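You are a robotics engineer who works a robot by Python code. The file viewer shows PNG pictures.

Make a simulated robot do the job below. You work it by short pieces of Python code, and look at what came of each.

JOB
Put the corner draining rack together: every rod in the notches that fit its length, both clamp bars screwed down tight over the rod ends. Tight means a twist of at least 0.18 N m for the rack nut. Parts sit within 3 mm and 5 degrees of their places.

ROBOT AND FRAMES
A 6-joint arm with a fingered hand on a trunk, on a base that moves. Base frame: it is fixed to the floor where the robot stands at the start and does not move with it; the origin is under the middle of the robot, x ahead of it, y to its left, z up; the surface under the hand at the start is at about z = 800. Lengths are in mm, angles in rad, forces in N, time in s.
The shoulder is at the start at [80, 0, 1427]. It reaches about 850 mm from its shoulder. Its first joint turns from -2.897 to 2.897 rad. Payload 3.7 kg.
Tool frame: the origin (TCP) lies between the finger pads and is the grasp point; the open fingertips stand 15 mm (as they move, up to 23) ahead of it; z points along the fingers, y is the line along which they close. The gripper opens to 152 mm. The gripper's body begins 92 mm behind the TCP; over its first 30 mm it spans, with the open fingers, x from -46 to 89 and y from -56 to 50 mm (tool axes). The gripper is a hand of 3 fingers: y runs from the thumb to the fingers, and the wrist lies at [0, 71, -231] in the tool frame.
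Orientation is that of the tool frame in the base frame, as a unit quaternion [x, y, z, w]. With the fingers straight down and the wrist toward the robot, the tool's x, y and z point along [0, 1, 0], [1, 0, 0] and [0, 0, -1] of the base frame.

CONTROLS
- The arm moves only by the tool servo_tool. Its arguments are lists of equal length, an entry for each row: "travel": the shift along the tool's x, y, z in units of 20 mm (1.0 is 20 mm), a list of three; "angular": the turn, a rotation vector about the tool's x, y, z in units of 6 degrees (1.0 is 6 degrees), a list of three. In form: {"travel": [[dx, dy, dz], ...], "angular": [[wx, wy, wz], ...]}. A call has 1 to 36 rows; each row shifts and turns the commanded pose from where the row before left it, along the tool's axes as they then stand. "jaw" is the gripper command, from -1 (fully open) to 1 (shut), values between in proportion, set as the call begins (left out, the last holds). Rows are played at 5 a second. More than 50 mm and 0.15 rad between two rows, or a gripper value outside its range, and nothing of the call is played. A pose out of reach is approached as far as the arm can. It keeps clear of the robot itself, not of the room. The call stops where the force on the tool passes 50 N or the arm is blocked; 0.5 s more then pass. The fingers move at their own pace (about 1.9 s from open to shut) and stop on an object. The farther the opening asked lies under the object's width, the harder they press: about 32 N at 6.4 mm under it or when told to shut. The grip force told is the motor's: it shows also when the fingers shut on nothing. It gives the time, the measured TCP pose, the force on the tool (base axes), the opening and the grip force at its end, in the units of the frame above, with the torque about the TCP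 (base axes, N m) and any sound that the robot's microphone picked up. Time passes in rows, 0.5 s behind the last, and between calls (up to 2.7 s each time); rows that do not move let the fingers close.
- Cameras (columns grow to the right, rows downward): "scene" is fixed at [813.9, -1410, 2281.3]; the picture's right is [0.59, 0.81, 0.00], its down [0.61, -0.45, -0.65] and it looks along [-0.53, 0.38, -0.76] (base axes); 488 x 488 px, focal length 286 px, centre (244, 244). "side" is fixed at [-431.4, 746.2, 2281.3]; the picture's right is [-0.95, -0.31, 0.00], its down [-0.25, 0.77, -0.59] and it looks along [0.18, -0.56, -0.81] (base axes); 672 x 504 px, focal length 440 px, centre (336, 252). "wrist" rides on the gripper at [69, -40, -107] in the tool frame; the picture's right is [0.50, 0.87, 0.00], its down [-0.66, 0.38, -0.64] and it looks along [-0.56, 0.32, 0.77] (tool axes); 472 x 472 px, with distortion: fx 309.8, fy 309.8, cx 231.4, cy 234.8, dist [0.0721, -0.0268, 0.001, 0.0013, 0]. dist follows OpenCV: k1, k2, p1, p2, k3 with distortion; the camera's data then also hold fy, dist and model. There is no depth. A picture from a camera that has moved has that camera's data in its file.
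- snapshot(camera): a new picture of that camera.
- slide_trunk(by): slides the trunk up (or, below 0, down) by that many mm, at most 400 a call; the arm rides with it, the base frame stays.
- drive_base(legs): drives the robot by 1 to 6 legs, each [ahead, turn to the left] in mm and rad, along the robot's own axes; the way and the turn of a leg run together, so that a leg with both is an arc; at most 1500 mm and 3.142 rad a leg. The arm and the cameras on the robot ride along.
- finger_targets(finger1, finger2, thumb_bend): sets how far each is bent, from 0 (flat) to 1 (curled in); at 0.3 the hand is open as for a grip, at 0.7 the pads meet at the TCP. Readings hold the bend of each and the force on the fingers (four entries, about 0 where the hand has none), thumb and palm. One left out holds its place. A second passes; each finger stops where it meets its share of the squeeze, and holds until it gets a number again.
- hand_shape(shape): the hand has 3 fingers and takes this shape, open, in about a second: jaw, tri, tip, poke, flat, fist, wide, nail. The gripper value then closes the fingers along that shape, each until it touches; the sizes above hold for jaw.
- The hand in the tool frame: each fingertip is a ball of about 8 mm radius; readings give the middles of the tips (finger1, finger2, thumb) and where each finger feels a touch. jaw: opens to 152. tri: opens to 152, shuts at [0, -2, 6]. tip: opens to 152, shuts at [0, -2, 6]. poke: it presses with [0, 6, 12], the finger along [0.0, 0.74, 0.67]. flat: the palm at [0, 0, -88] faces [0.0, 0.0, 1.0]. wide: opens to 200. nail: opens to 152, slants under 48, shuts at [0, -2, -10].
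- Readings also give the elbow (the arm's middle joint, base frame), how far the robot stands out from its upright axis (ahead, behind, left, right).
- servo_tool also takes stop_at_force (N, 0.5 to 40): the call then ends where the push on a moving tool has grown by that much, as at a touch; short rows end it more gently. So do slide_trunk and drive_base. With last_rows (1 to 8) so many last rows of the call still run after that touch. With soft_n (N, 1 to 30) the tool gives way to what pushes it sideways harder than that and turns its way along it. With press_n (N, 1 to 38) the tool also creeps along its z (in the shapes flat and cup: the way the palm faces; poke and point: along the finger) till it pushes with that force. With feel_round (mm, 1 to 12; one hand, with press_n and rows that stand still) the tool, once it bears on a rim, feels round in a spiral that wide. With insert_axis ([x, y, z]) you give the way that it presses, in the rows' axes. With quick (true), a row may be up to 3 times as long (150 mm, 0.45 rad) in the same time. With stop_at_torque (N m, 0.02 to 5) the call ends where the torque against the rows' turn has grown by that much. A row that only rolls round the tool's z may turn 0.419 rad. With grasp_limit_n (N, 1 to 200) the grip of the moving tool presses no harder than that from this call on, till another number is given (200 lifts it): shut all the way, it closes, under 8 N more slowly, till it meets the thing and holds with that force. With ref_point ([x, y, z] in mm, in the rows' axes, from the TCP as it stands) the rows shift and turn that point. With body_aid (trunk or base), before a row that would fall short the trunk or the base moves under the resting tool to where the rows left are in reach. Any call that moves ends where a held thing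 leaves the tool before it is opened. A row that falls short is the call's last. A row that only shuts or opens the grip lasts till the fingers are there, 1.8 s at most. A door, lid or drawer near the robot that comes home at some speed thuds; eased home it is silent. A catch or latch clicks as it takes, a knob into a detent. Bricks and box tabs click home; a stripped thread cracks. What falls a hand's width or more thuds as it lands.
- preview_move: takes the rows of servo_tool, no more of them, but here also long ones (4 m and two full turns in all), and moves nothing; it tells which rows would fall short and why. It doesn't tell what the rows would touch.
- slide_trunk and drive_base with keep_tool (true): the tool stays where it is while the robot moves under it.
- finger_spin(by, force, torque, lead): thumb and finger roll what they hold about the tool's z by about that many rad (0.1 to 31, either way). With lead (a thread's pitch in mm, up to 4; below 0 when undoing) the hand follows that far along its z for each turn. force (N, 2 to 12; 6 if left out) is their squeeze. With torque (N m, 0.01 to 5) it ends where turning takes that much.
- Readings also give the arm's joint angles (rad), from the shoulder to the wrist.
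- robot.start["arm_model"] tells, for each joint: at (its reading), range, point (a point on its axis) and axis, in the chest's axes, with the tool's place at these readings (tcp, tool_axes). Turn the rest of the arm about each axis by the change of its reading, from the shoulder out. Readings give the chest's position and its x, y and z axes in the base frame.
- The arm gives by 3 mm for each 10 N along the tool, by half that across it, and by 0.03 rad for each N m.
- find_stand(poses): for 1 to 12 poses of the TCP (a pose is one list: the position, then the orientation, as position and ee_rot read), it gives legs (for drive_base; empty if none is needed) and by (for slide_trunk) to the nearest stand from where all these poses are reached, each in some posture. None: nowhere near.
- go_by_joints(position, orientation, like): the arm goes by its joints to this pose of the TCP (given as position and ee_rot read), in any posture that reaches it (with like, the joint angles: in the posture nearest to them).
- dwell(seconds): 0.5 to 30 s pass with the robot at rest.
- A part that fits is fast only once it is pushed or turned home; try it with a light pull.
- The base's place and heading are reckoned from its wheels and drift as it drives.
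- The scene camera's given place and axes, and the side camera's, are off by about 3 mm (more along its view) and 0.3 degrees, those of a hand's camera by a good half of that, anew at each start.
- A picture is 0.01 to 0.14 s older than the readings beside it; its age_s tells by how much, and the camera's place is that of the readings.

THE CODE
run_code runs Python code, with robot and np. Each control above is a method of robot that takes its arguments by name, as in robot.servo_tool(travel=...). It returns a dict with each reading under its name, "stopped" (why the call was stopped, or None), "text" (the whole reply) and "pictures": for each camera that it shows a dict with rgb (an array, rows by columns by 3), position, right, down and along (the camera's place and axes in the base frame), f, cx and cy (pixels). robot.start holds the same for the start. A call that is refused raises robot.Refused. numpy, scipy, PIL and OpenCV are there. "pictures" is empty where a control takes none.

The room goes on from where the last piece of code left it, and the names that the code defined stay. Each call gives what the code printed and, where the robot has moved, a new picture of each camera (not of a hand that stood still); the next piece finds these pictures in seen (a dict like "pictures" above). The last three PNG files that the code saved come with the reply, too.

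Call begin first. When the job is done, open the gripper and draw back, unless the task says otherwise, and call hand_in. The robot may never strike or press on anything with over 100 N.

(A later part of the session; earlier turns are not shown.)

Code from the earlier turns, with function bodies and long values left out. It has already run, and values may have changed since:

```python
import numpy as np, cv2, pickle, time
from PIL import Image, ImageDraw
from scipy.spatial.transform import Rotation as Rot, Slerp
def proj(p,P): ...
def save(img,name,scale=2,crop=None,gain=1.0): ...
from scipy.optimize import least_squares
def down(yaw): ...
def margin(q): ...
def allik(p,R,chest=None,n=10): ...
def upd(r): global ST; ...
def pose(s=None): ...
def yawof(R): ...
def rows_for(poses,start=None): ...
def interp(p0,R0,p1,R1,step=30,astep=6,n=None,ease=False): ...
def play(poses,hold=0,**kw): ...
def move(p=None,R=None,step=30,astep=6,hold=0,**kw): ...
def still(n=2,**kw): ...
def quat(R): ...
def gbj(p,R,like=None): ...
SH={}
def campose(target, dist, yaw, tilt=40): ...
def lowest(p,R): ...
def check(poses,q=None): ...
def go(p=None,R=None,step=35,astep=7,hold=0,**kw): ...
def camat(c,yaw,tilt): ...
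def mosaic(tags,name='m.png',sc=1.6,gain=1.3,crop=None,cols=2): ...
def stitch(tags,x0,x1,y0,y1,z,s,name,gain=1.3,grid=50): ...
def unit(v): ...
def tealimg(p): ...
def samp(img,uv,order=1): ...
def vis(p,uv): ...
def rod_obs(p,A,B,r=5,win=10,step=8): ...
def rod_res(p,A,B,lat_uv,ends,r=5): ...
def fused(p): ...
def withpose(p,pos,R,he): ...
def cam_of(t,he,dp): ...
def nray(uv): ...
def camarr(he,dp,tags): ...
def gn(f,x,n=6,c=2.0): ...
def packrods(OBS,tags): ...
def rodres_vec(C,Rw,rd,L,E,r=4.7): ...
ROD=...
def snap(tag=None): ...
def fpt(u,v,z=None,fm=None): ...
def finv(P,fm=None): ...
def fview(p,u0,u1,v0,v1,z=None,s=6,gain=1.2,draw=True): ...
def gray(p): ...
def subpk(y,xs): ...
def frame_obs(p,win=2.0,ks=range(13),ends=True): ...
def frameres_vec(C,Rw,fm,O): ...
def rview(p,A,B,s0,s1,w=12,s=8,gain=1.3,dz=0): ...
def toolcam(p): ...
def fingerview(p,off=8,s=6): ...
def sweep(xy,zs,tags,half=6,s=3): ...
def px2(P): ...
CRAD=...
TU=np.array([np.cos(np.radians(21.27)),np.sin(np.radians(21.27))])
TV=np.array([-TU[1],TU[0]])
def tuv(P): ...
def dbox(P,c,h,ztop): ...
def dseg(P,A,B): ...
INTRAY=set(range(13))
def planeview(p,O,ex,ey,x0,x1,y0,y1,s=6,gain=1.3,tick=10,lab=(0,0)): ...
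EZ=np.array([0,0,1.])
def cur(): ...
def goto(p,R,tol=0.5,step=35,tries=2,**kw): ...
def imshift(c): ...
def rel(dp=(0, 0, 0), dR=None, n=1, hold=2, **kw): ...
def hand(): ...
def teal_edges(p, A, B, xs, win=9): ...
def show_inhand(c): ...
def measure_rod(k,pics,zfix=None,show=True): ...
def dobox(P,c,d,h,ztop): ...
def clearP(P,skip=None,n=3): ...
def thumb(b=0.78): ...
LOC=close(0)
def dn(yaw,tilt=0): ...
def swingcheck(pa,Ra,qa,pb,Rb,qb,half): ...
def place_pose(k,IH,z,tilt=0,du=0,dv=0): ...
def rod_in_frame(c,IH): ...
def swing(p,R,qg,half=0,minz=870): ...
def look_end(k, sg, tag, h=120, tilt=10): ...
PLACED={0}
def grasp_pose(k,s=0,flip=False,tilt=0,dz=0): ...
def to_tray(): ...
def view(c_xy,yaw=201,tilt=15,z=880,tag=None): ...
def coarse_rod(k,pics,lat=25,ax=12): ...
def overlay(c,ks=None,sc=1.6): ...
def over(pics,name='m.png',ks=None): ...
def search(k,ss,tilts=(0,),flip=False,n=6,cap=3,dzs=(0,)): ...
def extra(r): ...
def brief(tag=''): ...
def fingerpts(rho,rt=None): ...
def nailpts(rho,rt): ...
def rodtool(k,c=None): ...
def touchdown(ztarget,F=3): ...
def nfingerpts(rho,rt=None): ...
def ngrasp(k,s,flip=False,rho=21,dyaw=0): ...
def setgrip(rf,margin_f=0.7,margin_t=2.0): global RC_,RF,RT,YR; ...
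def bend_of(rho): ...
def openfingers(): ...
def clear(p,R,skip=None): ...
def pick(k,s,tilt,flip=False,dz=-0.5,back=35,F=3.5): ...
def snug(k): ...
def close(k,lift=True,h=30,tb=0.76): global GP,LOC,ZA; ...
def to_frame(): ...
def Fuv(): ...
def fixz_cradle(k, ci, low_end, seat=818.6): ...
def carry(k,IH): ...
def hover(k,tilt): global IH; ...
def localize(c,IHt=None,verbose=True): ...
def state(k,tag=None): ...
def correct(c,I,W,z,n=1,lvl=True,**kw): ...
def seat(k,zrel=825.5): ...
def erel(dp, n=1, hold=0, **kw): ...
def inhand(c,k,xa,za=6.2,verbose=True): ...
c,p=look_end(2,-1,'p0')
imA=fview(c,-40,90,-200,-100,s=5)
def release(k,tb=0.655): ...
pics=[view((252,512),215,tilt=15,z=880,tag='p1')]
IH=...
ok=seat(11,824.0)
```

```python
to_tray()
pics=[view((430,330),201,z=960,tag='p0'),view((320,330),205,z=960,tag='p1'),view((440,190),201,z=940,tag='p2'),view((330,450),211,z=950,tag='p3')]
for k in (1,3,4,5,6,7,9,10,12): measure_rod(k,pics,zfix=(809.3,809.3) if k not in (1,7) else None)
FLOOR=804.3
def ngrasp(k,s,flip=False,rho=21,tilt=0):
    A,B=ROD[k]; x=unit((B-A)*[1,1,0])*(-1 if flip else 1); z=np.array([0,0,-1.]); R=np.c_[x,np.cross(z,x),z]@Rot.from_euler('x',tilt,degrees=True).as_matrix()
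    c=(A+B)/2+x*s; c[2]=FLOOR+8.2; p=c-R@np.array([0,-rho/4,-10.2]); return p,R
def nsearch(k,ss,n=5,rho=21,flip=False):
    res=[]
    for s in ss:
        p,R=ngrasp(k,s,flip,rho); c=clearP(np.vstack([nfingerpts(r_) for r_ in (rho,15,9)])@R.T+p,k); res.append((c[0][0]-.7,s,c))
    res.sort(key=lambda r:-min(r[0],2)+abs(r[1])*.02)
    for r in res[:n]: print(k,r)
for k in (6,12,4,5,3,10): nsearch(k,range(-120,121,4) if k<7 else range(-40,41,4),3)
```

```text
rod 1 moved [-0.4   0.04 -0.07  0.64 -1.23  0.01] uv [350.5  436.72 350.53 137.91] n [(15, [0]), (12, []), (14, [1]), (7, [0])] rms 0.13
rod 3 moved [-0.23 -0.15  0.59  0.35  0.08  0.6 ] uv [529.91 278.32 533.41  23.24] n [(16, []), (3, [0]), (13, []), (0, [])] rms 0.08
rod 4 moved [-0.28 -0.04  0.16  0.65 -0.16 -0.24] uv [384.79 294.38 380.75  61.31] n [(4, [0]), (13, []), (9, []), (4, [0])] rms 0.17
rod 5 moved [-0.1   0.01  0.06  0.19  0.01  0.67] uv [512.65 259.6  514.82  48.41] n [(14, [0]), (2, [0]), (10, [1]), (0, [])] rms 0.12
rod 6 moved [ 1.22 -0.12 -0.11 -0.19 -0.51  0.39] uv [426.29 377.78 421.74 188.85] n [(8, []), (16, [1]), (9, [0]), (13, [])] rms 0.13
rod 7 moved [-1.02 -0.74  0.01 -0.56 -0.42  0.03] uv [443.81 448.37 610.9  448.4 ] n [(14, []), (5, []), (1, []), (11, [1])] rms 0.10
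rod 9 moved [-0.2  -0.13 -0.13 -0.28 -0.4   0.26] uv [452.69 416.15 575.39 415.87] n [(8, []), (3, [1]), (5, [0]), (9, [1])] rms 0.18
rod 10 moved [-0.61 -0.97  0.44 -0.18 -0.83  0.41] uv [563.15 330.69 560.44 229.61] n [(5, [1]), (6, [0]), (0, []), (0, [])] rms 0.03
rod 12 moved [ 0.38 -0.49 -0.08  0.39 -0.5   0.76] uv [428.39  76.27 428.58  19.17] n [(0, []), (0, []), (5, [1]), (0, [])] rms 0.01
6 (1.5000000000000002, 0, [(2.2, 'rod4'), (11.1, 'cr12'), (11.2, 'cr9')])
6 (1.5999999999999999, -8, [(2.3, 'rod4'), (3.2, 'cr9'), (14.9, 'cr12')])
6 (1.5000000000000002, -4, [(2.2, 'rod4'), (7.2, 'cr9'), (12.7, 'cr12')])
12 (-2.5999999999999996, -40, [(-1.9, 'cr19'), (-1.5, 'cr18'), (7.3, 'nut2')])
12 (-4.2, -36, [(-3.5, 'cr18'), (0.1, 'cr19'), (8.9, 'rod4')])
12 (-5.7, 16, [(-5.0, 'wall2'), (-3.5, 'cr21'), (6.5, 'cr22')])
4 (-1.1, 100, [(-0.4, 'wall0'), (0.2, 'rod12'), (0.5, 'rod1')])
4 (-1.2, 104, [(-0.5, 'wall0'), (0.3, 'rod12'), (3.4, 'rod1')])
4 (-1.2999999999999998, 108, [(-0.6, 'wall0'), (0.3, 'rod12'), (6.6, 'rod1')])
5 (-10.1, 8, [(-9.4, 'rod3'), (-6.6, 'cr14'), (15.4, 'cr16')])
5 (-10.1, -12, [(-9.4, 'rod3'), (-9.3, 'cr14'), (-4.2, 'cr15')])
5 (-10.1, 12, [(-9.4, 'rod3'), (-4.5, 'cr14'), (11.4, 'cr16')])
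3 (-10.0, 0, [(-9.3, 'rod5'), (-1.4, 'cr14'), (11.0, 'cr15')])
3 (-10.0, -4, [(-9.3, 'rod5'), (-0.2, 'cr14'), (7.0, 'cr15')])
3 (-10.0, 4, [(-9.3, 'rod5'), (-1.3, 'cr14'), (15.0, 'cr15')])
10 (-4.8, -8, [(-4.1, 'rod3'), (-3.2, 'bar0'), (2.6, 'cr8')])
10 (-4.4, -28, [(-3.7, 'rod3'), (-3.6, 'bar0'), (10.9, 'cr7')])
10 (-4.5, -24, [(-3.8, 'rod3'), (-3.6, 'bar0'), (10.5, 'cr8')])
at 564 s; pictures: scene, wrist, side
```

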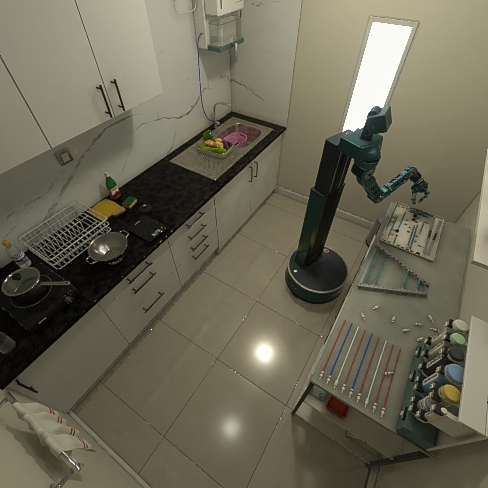

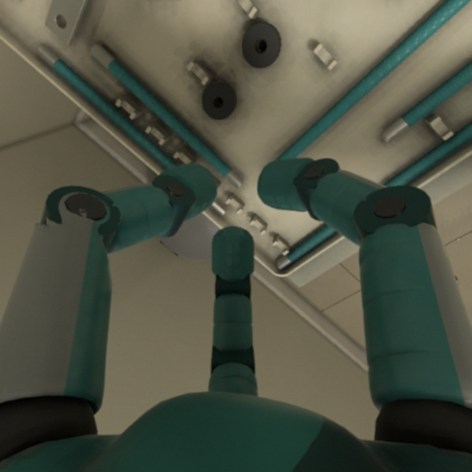

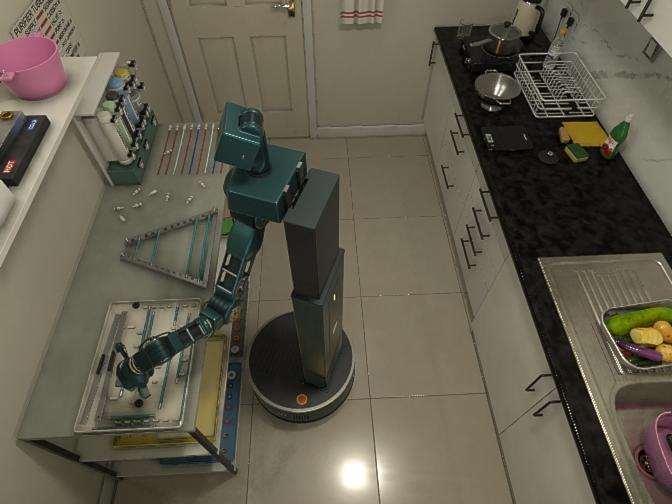

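```python
import inspect
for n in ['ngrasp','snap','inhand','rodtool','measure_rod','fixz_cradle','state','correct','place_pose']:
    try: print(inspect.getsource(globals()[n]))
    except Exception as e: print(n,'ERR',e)
nsearch(6,[-20,-10,0,10,20])
p,R=ngrasp(6,0); print(p,yawof(R))
brief(); hand()
c=snap('a'); save(c['rgb'],'a.png') if False else None
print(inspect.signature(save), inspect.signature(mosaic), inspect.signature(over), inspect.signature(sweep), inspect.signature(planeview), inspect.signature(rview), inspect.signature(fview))
```

```text
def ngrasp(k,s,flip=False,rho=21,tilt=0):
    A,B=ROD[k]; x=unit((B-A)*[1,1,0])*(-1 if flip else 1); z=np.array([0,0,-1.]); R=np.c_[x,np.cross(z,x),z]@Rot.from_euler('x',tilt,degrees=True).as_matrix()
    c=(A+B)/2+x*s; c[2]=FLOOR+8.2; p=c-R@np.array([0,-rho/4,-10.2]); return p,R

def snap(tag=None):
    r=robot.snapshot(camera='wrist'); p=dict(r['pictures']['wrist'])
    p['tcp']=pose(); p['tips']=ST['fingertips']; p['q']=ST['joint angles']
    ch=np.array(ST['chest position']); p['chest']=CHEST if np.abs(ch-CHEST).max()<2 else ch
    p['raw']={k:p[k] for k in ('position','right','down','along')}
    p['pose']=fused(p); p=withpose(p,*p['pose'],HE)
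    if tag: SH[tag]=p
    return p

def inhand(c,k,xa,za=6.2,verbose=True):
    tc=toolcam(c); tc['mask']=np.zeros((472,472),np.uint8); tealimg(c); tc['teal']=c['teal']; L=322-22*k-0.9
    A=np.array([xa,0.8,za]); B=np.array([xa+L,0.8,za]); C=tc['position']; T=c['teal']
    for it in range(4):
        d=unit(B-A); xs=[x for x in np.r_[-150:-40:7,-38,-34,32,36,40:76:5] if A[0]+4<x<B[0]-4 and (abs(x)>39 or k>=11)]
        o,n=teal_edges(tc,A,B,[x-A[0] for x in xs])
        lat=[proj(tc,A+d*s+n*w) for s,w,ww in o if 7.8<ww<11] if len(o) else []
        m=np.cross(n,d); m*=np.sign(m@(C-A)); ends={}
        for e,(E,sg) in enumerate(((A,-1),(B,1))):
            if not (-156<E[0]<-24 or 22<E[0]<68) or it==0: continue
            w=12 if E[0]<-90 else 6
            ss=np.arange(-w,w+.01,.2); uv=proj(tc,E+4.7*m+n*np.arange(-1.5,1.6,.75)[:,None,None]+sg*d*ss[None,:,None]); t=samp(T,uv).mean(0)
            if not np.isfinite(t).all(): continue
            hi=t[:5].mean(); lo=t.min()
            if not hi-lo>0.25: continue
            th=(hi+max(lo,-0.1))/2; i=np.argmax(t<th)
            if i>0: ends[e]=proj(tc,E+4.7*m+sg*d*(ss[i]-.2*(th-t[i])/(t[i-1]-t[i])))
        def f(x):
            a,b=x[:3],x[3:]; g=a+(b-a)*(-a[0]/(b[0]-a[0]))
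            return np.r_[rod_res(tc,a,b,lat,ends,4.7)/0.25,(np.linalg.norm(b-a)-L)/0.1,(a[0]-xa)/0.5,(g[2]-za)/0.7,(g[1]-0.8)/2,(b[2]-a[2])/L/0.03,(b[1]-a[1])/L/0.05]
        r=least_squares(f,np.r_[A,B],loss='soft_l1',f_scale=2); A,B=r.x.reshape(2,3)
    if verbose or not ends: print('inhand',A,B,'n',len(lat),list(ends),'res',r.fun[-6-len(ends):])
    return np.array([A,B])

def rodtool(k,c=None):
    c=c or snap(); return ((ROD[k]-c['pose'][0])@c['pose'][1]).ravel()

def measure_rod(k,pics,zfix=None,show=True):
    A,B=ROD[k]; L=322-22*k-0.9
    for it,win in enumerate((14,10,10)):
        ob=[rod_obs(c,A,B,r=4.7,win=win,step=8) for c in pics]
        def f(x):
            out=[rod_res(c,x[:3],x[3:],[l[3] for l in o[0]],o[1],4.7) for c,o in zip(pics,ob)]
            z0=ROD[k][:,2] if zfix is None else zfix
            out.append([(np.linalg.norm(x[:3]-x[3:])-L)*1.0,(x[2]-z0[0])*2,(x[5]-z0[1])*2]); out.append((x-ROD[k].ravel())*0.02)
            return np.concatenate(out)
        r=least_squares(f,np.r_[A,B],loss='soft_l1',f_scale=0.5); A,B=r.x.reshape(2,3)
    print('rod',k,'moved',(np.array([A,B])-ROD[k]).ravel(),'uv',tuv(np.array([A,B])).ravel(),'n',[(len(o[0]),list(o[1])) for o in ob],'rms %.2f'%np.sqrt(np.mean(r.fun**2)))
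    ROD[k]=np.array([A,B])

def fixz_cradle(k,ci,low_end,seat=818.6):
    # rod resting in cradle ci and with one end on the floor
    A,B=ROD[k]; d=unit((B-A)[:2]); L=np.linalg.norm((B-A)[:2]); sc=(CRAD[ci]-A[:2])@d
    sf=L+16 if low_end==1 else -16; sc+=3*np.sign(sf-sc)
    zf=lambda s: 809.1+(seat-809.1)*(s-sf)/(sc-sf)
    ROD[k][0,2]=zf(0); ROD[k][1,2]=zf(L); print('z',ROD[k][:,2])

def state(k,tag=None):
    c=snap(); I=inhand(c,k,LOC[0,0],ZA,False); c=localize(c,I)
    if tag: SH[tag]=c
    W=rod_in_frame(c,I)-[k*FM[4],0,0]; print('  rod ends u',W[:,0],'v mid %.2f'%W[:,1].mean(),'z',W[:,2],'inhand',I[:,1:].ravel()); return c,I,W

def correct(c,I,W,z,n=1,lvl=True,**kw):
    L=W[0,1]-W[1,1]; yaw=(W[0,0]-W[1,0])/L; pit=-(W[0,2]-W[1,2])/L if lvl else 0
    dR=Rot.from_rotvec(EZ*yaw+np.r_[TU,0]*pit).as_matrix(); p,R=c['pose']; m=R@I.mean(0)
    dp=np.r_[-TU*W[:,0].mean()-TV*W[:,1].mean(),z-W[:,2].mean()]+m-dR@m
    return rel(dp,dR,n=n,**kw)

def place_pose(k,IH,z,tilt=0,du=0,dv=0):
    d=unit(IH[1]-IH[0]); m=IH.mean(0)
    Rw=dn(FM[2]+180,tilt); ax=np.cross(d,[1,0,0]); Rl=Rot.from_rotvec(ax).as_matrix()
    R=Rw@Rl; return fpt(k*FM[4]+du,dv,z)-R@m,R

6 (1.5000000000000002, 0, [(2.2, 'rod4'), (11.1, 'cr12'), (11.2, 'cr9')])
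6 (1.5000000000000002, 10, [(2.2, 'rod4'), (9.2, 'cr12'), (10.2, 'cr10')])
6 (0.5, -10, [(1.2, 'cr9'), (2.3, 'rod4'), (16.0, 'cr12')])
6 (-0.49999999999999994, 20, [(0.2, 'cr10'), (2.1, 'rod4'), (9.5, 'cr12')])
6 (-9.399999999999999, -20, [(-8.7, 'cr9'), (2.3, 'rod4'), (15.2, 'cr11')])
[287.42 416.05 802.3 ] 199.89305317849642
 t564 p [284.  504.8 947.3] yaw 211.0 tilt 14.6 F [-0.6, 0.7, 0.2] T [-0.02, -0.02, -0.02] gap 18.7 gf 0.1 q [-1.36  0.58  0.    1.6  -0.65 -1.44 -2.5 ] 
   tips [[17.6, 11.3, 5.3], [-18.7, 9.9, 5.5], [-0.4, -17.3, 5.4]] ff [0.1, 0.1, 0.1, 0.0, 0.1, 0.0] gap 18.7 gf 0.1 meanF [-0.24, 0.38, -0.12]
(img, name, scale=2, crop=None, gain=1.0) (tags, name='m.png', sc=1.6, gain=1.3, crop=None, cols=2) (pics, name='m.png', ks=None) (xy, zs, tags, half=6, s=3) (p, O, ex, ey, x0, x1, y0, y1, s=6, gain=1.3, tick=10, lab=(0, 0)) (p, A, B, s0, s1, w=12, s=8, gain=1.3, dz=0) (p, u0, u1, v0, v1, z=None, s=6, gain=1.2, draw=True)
at 564 s; pictures: none, as the robot has not moved
```

```python
p,R=ngrasp(6,0)
goto(p+[0,0,70],R,tries=1)
upd(robot.hand_shape(shape='nail')); hand()
still(4,jaw=0.66); hand()
goto(p+[0,0,25],R,step=15); brief(); hand()
c=snap('a'); print(rodtool(6,c)); over([c])
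```

```text
tips [[70.4, 40.9, 7.2], [-69.7, 40.9, 7.3], [0.9, -80.9, 7.8]] ff [0.1, 0.0, 0.0, 0.0, 0.0, 0.0] gap 140.3 gf 0.0 meanF [-0.17, -0.8, -0.07]
   tips [[19.3, 11.2, -10.2], [-19.0, 10.8, -9.8], [0.2, -20.6, -9.8]] ff [0.1, 0.0, 0.1, 0.1, 0.0, 0.0] gap 26.3 gf 0.0 meanF [-0.11, -0.02, -0.01]
 t572 p [286.8 415.5 827.1] yaw 199.8 tilt 0.2 F [0.1, 0.4, 0.2] T [0.01, 0.0, 0.01] gap 26.3 gf 0.1 q [-1.23  0.39  0.    1.56 -0.52 -1.47 -2.33] 
   tips [[19.3, 11.2, -10.2], [-19.0, 10.8, -9.8], [0.2, -20.6, -9.8]] ff [0.0, 0.0, 0.1, 0.1, 0.0, 0.1] gap 26.3 gf 0.1 meanF [-0.49, 0.01, -0.05]
[-94.31  -6.11  17.53  94.67  -6.66  17.73]
at 572 s; pictures: scene, wrist, side, m.png
```

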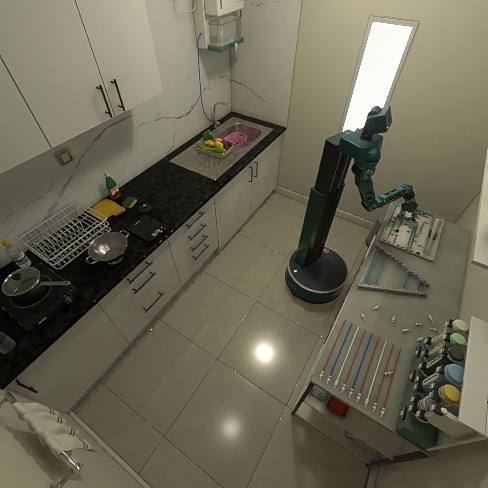

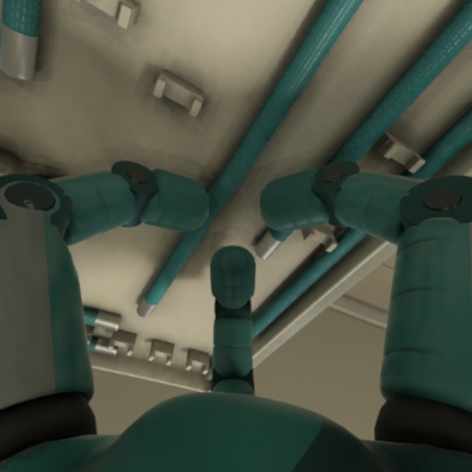

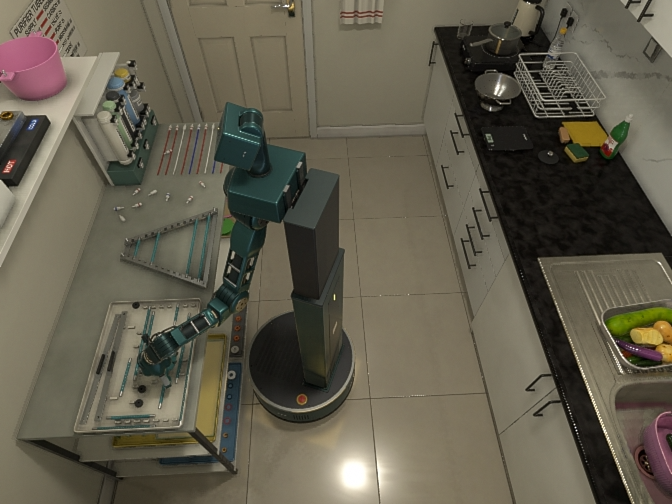

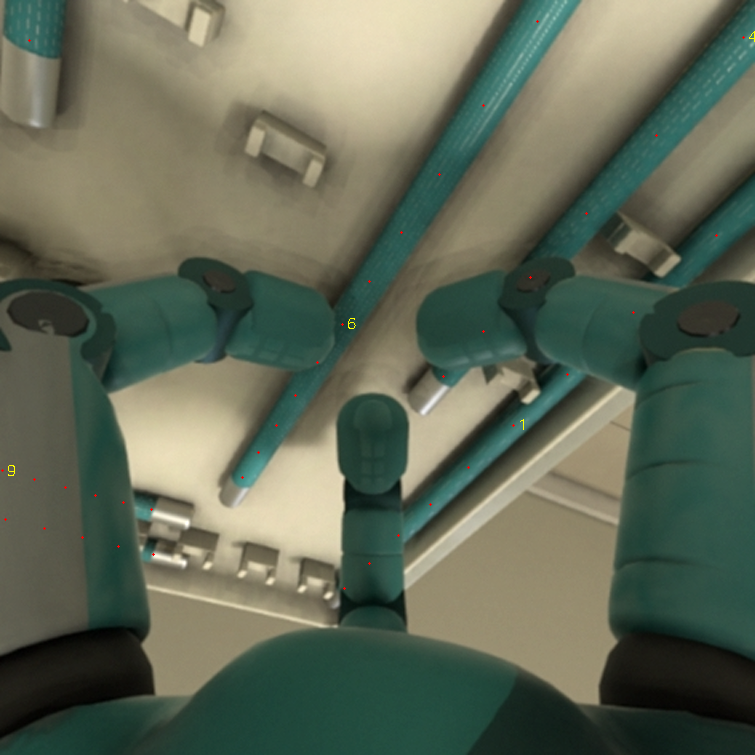

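```python
goto(p+[0,0,8],R,step=8); print(rodtool(6))
goto(p+[0,0,1],R,step=3,tries=1,stop_at_force=3.5); brief(); hand(); print(rodtool(6))
r=still(3,press_n=3); brief(); hand(); c=snap('a'); print(rodtool(6,c))
r=still(8,jaw=1,grasp_limit_n=5,press_n=3); extra(r); brief(); hand(); c=snap('b'); print(rodtool(6,c))
mosaic(['a','b'])
```

```text
[-93.4   -6.37   1.85  95.58  -5.35   1.44]
 t575 p [289.  416.3 804.1] yaw 199.7 tilt 0.5 F [-0.9, 0.1, -0.6] T [-0.02, -0.02, 0.0] gap 26.3 gf 0.1 q [-1.22  0.37  0.    1.49 -0.52 -1.4  -2.3 ] 
   tips [[19.3, 11.2, -10.2], [-19.0, 10.8, -9.8], [0.2, -20.6, -9.8]] ff [0.1, 0.1, 0.0, 0.1, 0.0, 0.0] gap 26.3 gf 0.1 meanF [0.21, -0.07, 0.53]
[-94.55  -4.05  -5.5   94.42  -4.74  -4.88]
  >> touch: [[18.8, 10.9, -2.8], [-18.9, 11.1, -2.4], [-0.2, -20.9, -1.8]]
 t576 p [288.3 416.2 801.8] yaw 199.8 tilt 0.2 F [1.2, -0.2, 4.5] T [0.02, -0.01, -0.01] gap 26.4 gf 0.0 q [-1.22  0.37  0.    1.48 -0.53 -1.39 -2.29] 
   tips [[19.3, 11.2, -10.2], [-19.0, 10.8, -9.8], [0.2, -20.6, -9.8]] ff [1.1, 0.8, 0.0, 0.1, 1.9, 0.0] gap 26.4 gf 0.0 meanF [-0.22, -0.27, 1.11]
[-94.61  -3.71  -7.24  94.37  -4.45  -7.08]
  >> touch: [[3.6, 2.2, -6.0], [-3.6, 2.9, -5.2], [0.1, -11.2, -7.9]]
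  >> touch: [[3.6, 2.2, -6.0], [-3.6, 2.9, -5.2], [0.1, -11.2, -7.9]]
 t578 p [288.3 416.2 802.1] yaw 199.8 tilt 0.3 F [0.1, -0.1, 3.5] T [0.01, 0.01, 0.05] gap 8.7 gf 4.6 q [-1.22  0.37  0.    1.48 -0.52 -1.4  -2.29] 
   tips [[6.8, 3.6, -9.9], [-8.4, 4.1, -10.3], [-0.2, -17.2, -10.2]] ff [6.8, 6.0, 0.0, 0.1, 5.4, 0.0] gap 8.7 gf 4.6 meanF [-0.29, -0.27, 3.5]
[-94.76  -3.79  -6.99  94.22  -4.42  -6.72]
at 578 s; pictures: scene, wrist, side, m.png
```

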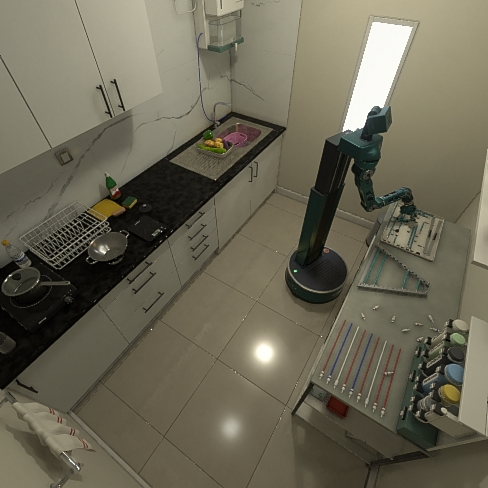

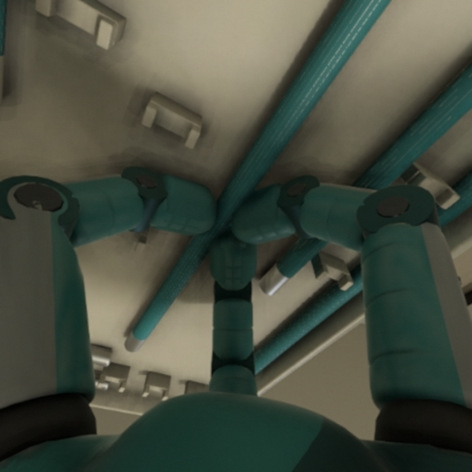

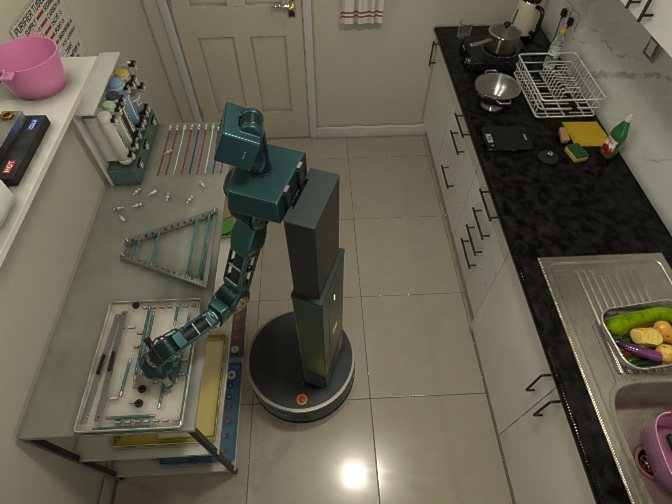

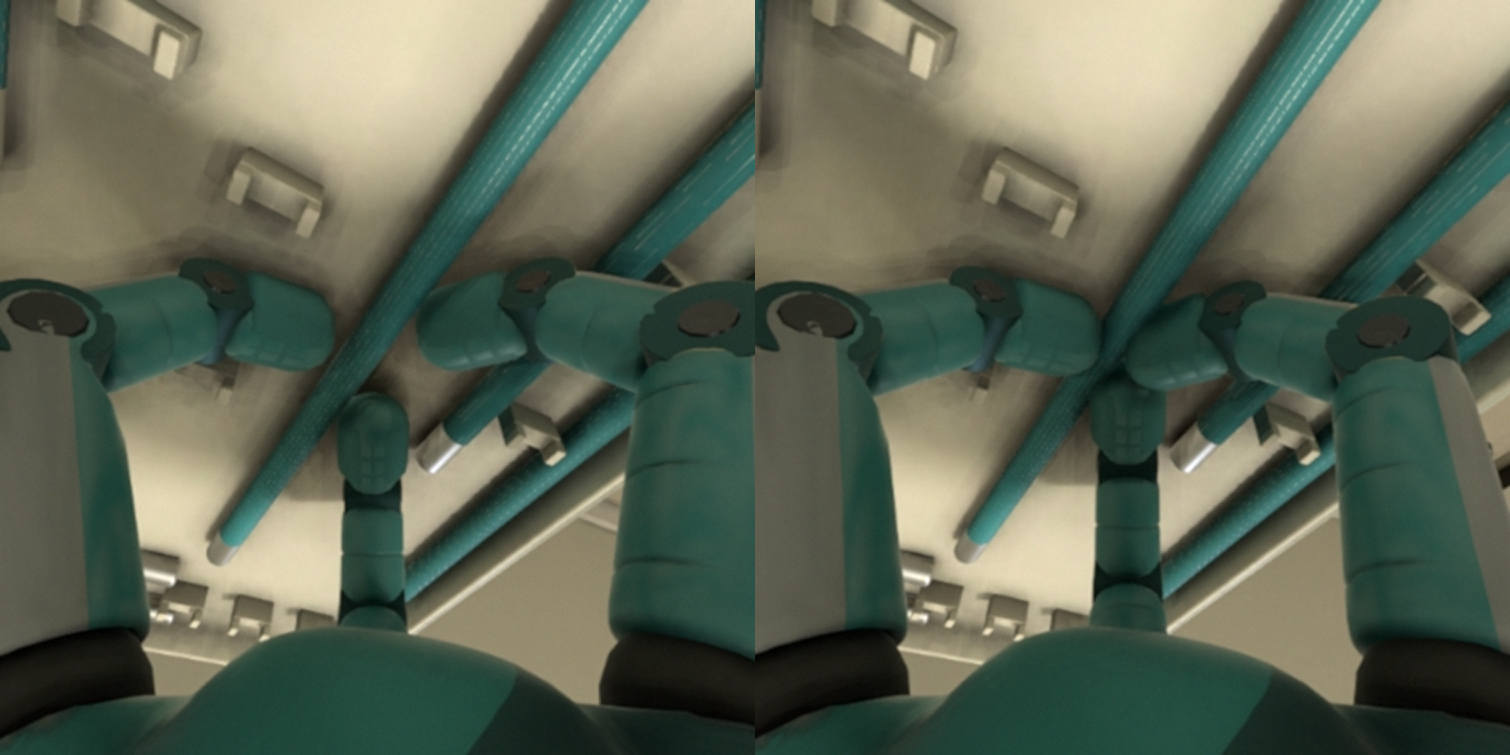

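```python
rel((0,0,8),n=1,hold=3); brief(); hand(); c=snap('a'); print(rodtool(6,c))
mosaic(['b','a'])
```

```text
>> touch: [[1.6, 1.7, -4.1], -, [-0.8, -11.2, -6.8]]
 t578 p [289.2 415.5 809.5] yaw 199.7 tilt 0.3 F [0.6, 0.2, -0.3] T [-0.04, -0.01, 0.01] gap 7.6 gf 4.5 q [-1.22  0.38  0.    1.51 -0.52 -1.42 -2.31] 
   tips [[7.2, 4.2, -9.3], [-8.3, 4.1, -9.3], [0.1, -16.5, -10.0]] ff [6.5, 0.0, 0.1, 0.1, 3.8, 0.1] gap 7.6 gf 4.5 meanF [0.06, -0.27, -0.62]
[-94.74  -3.86   0.4   94.24  -4.52   0.91]
at 579 s; pictures: scene, wrist, side, m.png
```

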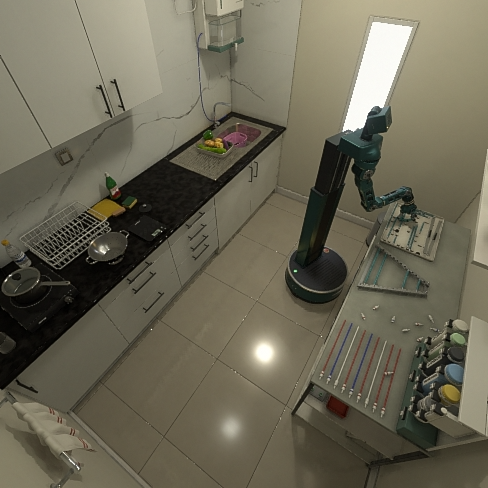

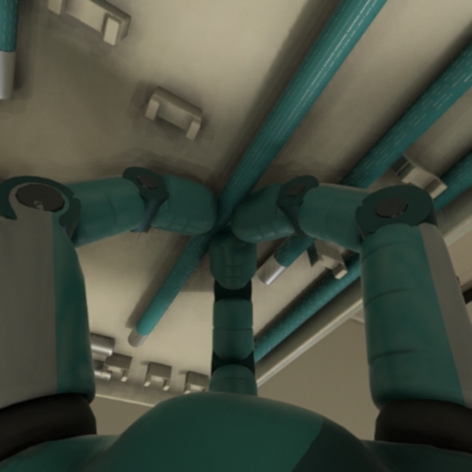

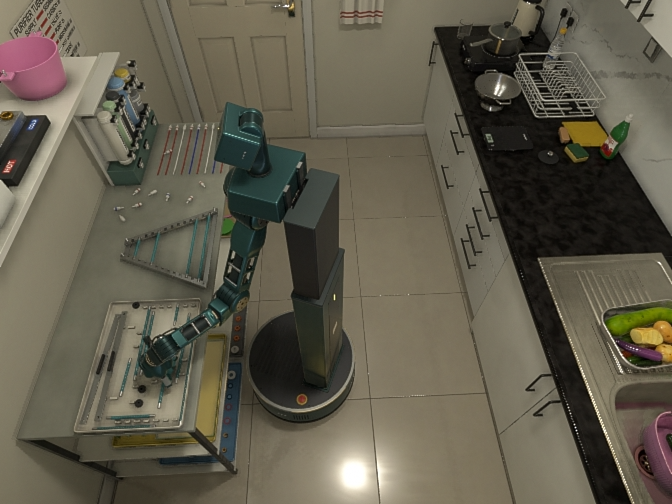

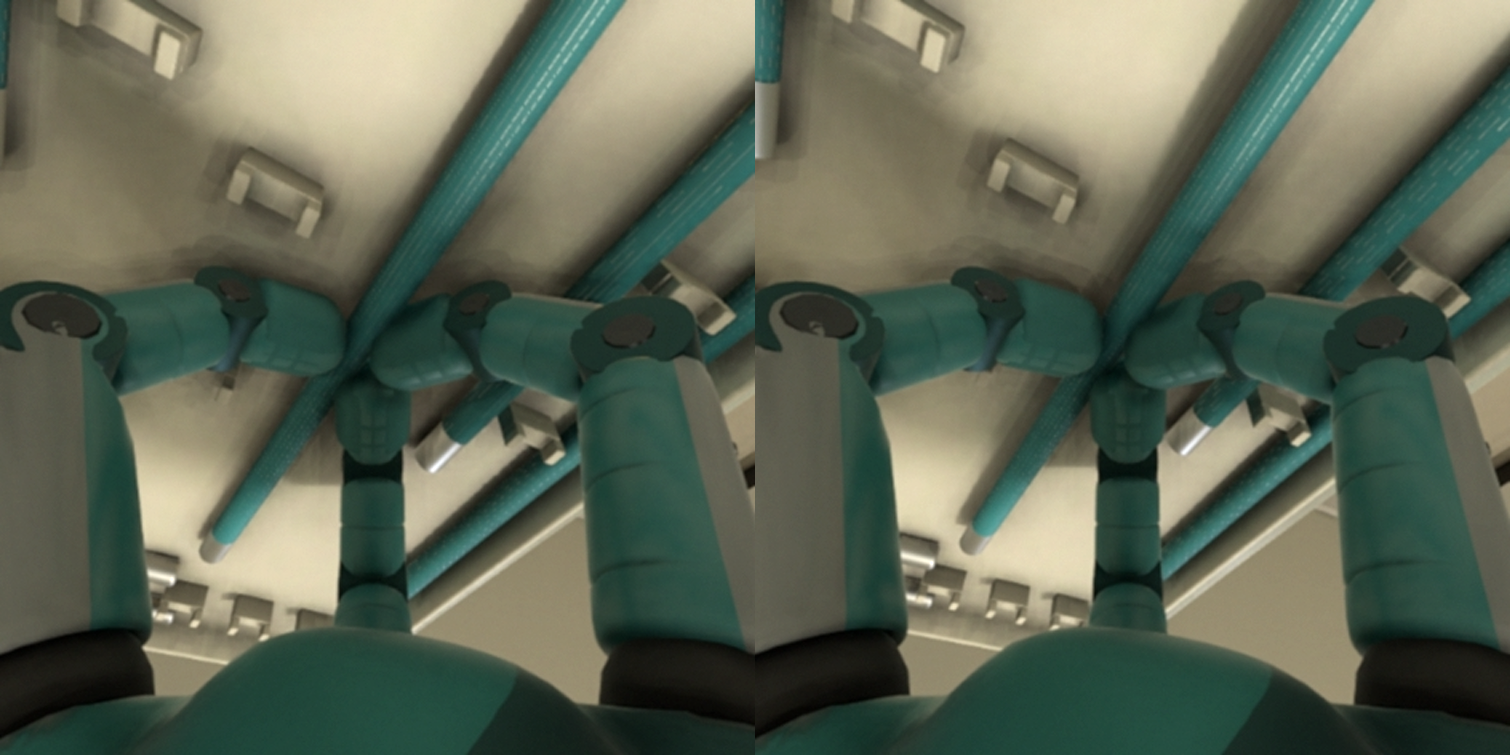

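```python
src=inspect.getsource(inhand).replace('A=np.array([xa,0.8,za]); B=np.array([xa+L,0.8,za])','A=np.array([xa,YA,za]); B=np.array([xa+L,YA,za])').replace('(g[1]-0.8)/2','(g[1]-YA)/YS')
exec(src); YA=-6.2; YS=0.7
I0=inhand(SH['b'],6,-94.7,-7); I1=inhand(SH['a'],6,-94.7,-7)
rel((0,0,8),n=1,hold=3); hand(); c=snap('c'); inhand(c,6,-94.7,-7)
still(10); hand(); c=snap('d'); inhand(c,6,-94.7,-7)
mosaic(['c','d'])
```

```text
inhand [-94.7   -6.92  -6.86] [94.39 -8.28 -6.48] n 14 [0] res [-0.   -0.   -0.    0.48 -2.    0.07 -0.14]
inhand [-94.65  -6.02  -3.46] [ 94.32 -10.17  -9.35] n 14 [0] res [ 0.05 -0.    0.11  0.85 -2.71 -1.04 -0.44]
  >> touch: [[2.3, 2.2, -4.3], -, [-0.1, -11.3, -6.7]]
   tips [[7.2, 4.2, -9.3], [-8.3, 4.1, -9.3], [0.1, -16.5, -10.0]] ff [6.4, 0.0, 0.1, 0.1, 3.8, 0.0] gap 7.6 gf 5.1 meanF [0.1, 0.02, -0.57]
inhand [-94.65  -5.97  -3.41] [ 94.31 -10.16  -9.4 ] n 14 [0] res [ 0.05 -0.    0.11  0.85 -2.67 -1.06 -0.44]
  >> touch: [[2.3, 2.0, -3.9], -, [-0.5, -11.1, -7.1]]
   tips [[7.2, 4.2, -9.3], [-8.3, 4.1, -9.3], [0.1, -16.5, -10.0]] ff [6.6, 0.1, 0.0, 0.0, 3.9, 0.0] gap 7.6 gf 5.3 meanF [-0.17, -0.13, -0.54]
inhand [-94.65  -5.97  -3.42] [ 94.31 -10.13  -9.39] n 14 [0] res [ 0.05 -0.    0.11  0.84 -2.65 -1.05 -0.44]
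at 582 s; pictures: scene, wrist, side, m.png
```

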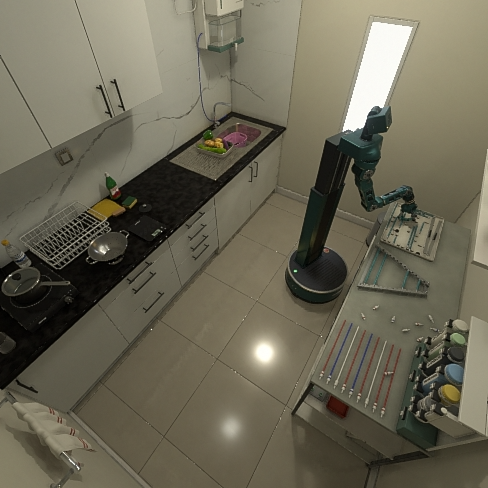

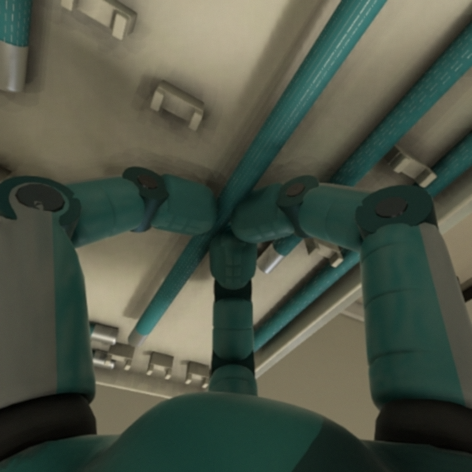

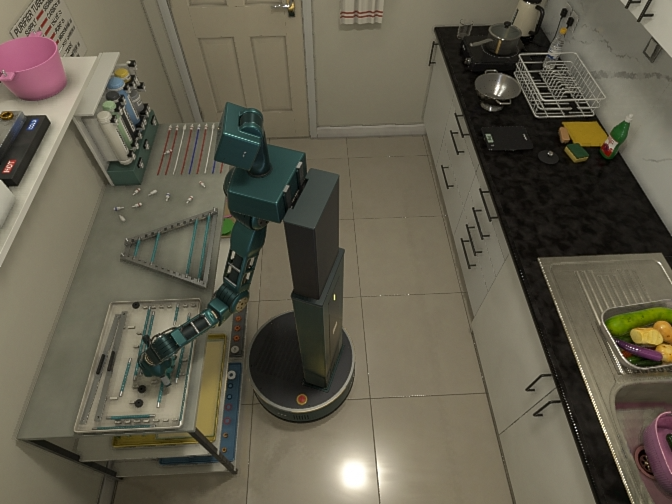

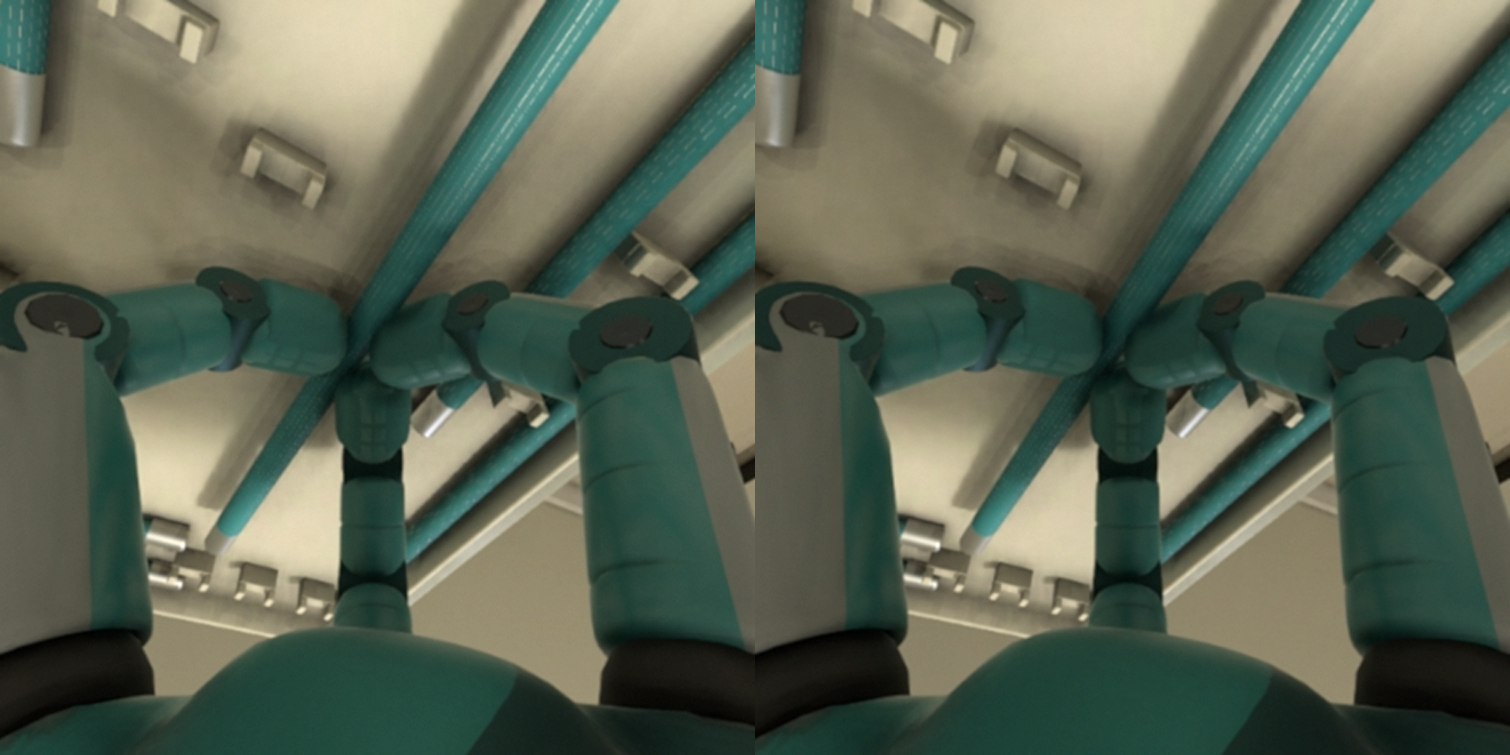

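```python
def align(a,b):
    ax=np.cross(a,b); s=np.linalg.norm(ax)
    return np.eye(3) if s<1e-9 else Rot.from_rotvec(ax/s*np.arctan2(s,a@b)).as_matrix()
TV3=np.r_[TV,0]; TU3=np.r_[TU,0]
def station_pose(k,IH,ci,off,h,yaw0=201.27,tilt=0,slope=True):
    # rod through cradle ci, its middle 'off' mm along v from the cradle, low end on that side
    half=(354-22*k)/2; sl=9.3/(half+abs(off)-3) if slope else 0
    dl=unit(np.sign(off)*TV3-EZ*sl)      # towards the low end
    R0=dn(yaw0,tilt); dh=R0@unit(IH[1]-IH[0]); d=dl*np.sign(dh@dl)
    R=align(dh,d)@R0; m=np.r_[CRAD[ci],818.6+h]+dl*abs(off)
    return m-R@IH.mean(0),R
YA=-7.3; YS=0.7; ZA=-6.5
IH=inhand(SH['d'],6,-94.7,ZA)
for off in (-34,-40,-46):
    p,R=station_pose(6,IH,10,off,0); print(off,p,clearP(np.vstack([nfingerpts(r_) for r_ in (21,15,9)])@R.T+p,6))
p0,R0=cur()
goto(p0+[0,0,16],R0,step=8,tries=1)
p,R=station_pose(6,IH,10,-40,22); goto(p,R,step=10,tries=1); hand()
c=snap('a'); IH=inhand(c,6,-94.7,ZA)
p,R=station_pose(6,IH,10,-40,8); goto(p,R,step=6); c=snap('b'); IH=inhand(c,6,-94.7,ZA); hand()
W=IH@c['pose'][1].T+c['pose'][0]; print(tuv(W),W[:,2],tuv(CRAD[10]))
mosaic(['a','b'])
```

```text
inhand [-94.65  -5.98  -3.42] [94.33 -9.95 -8.82] n 14 [0] res [ 0.05 -0.    0.1   0.54 -0.96 -0.95 -0.42]
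-34 [340.87 367.03 810.29] [(7.6, 'cr10'), (11.0, 'cr13'), (11.7, 'nut2')]
-40 [343.05 361.43 810.  ] [(7.2, 'nut2'), (10.7, 'cr10'), (12.5, 'rod5')]
-46 [345.23 355.83 809.74] [(2.9, 'nut2'), (8.4, 'cr14'), (12.4, 'rod5')]
   tips [[7.2, 4.2, -9.3], [-8.3, 4.1, -9.3], [0.1, -16.5, -10.0]] ff [6.6, 0.0, 0.0, 0.1, 3.9, 0.1] gap 7.6 gf 5.0 meanF [0.03, -0.15, -0.39]
inhand [-94.65  -5.91  -3.22] [ 94.32 -10.1   -8.98] n 14 [0] res [ 0.05 -0.    0.1   0.57 -1.01 -1.02 -0.44]
inhand [-94.65  -5.86  -3.04] [ 94.31 -10.21  -9.13] n 14 [0] res [ 0.06 -0.    0.11  0.59 -1.05 -1.07 -0.46]
   tips [[7.2, 4.2, -9.3], [-8.3, 4.1, -9.3], [0.1, -16.5, -10.0]] ff [6.5, 0.0, 0.0, 0.0, 3.7, 0.0] gap 7.6 gf 5.5 meanF [0.24, 0.1, -0.02]
[[458.96 306.13]
 [458.34 117.43]] [829.32 817.07] [458.77 251.72]
at 586 s; pictures: scene, wrist, side, m.png
```

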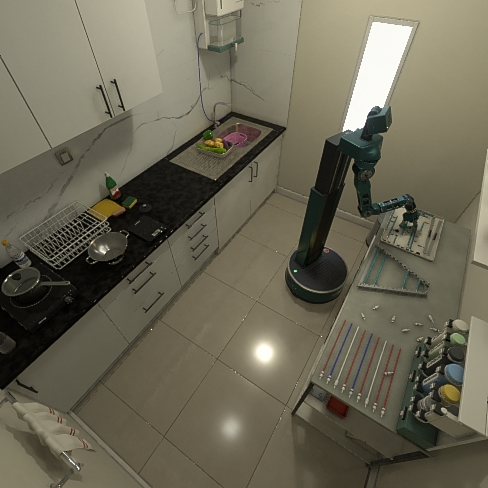

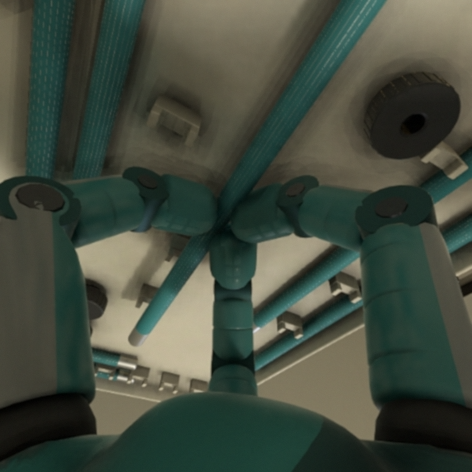

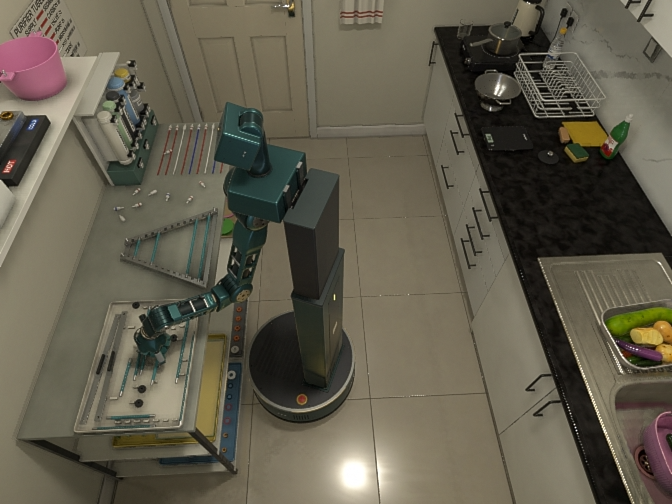

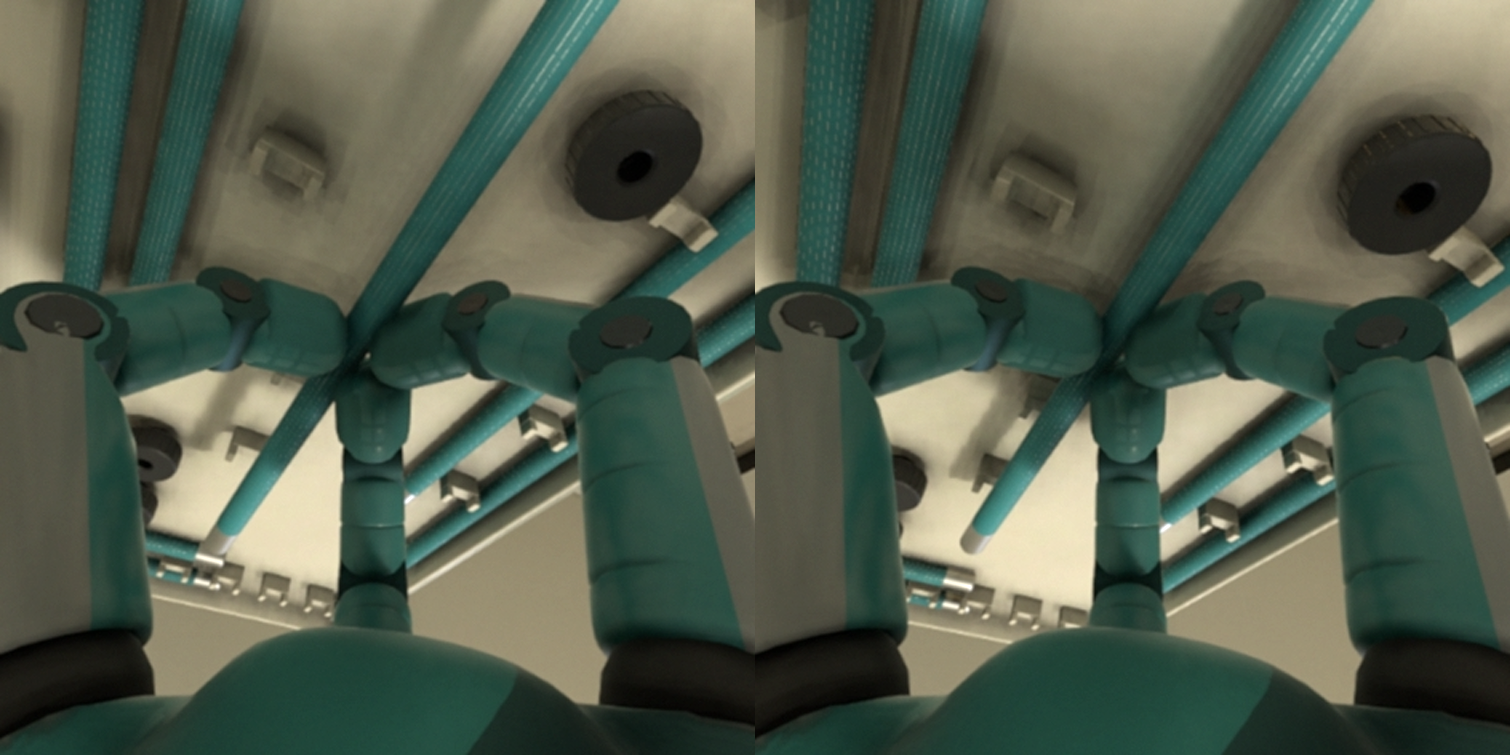

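```python
p,R=station_pose(6,IH,10,-40,0.3); goto(p,R,step=3,tries=1,stop_at_force=3.5); c=snap('a'); I=inhand(c,6,-94.7,ZA); hand(); brief()
W=I@c['pose'][1].T+c['pose'][0]; print(tuv(W),W[:,2],tuv(CRAD[10]))
mosaic(['a'],sc=2,cols=1)
```

```text
inhand [-94.64  -6.24  -2.51] [94.29 -9.78 -9.62] n 14 [0] res [ 0.06 -0.    0.12  0.61 -1.02 -1.25 -0.37]
   tips [[7.2, 4.2, -9.3], [-8.3, 4.1, -9.3], [0.1, -16.5, -10.0]] ff [6.8, 0.0, 0.1, 0.0, 4.0, 0.0] gap 7.6 gf 5.0 meanF [-0.15, -0.03, 0.15]
 t588 p [342.6 360.4 812.5] yaw 200.1 tilt 5.2 F [-0.7, -0.2, -0.3] T [0.04, 0.02, -0.01] gap 7.6 gf 5.0 q [-1.    0.26  0.    1.69 -0.35 -1.34 -2.48] 
[[458.85 306.26]
 [458.2  117.45]] [822.93 812.46] [458.77 251.72]
at 588 s; pictures: scene, wrist, side, m.png
```

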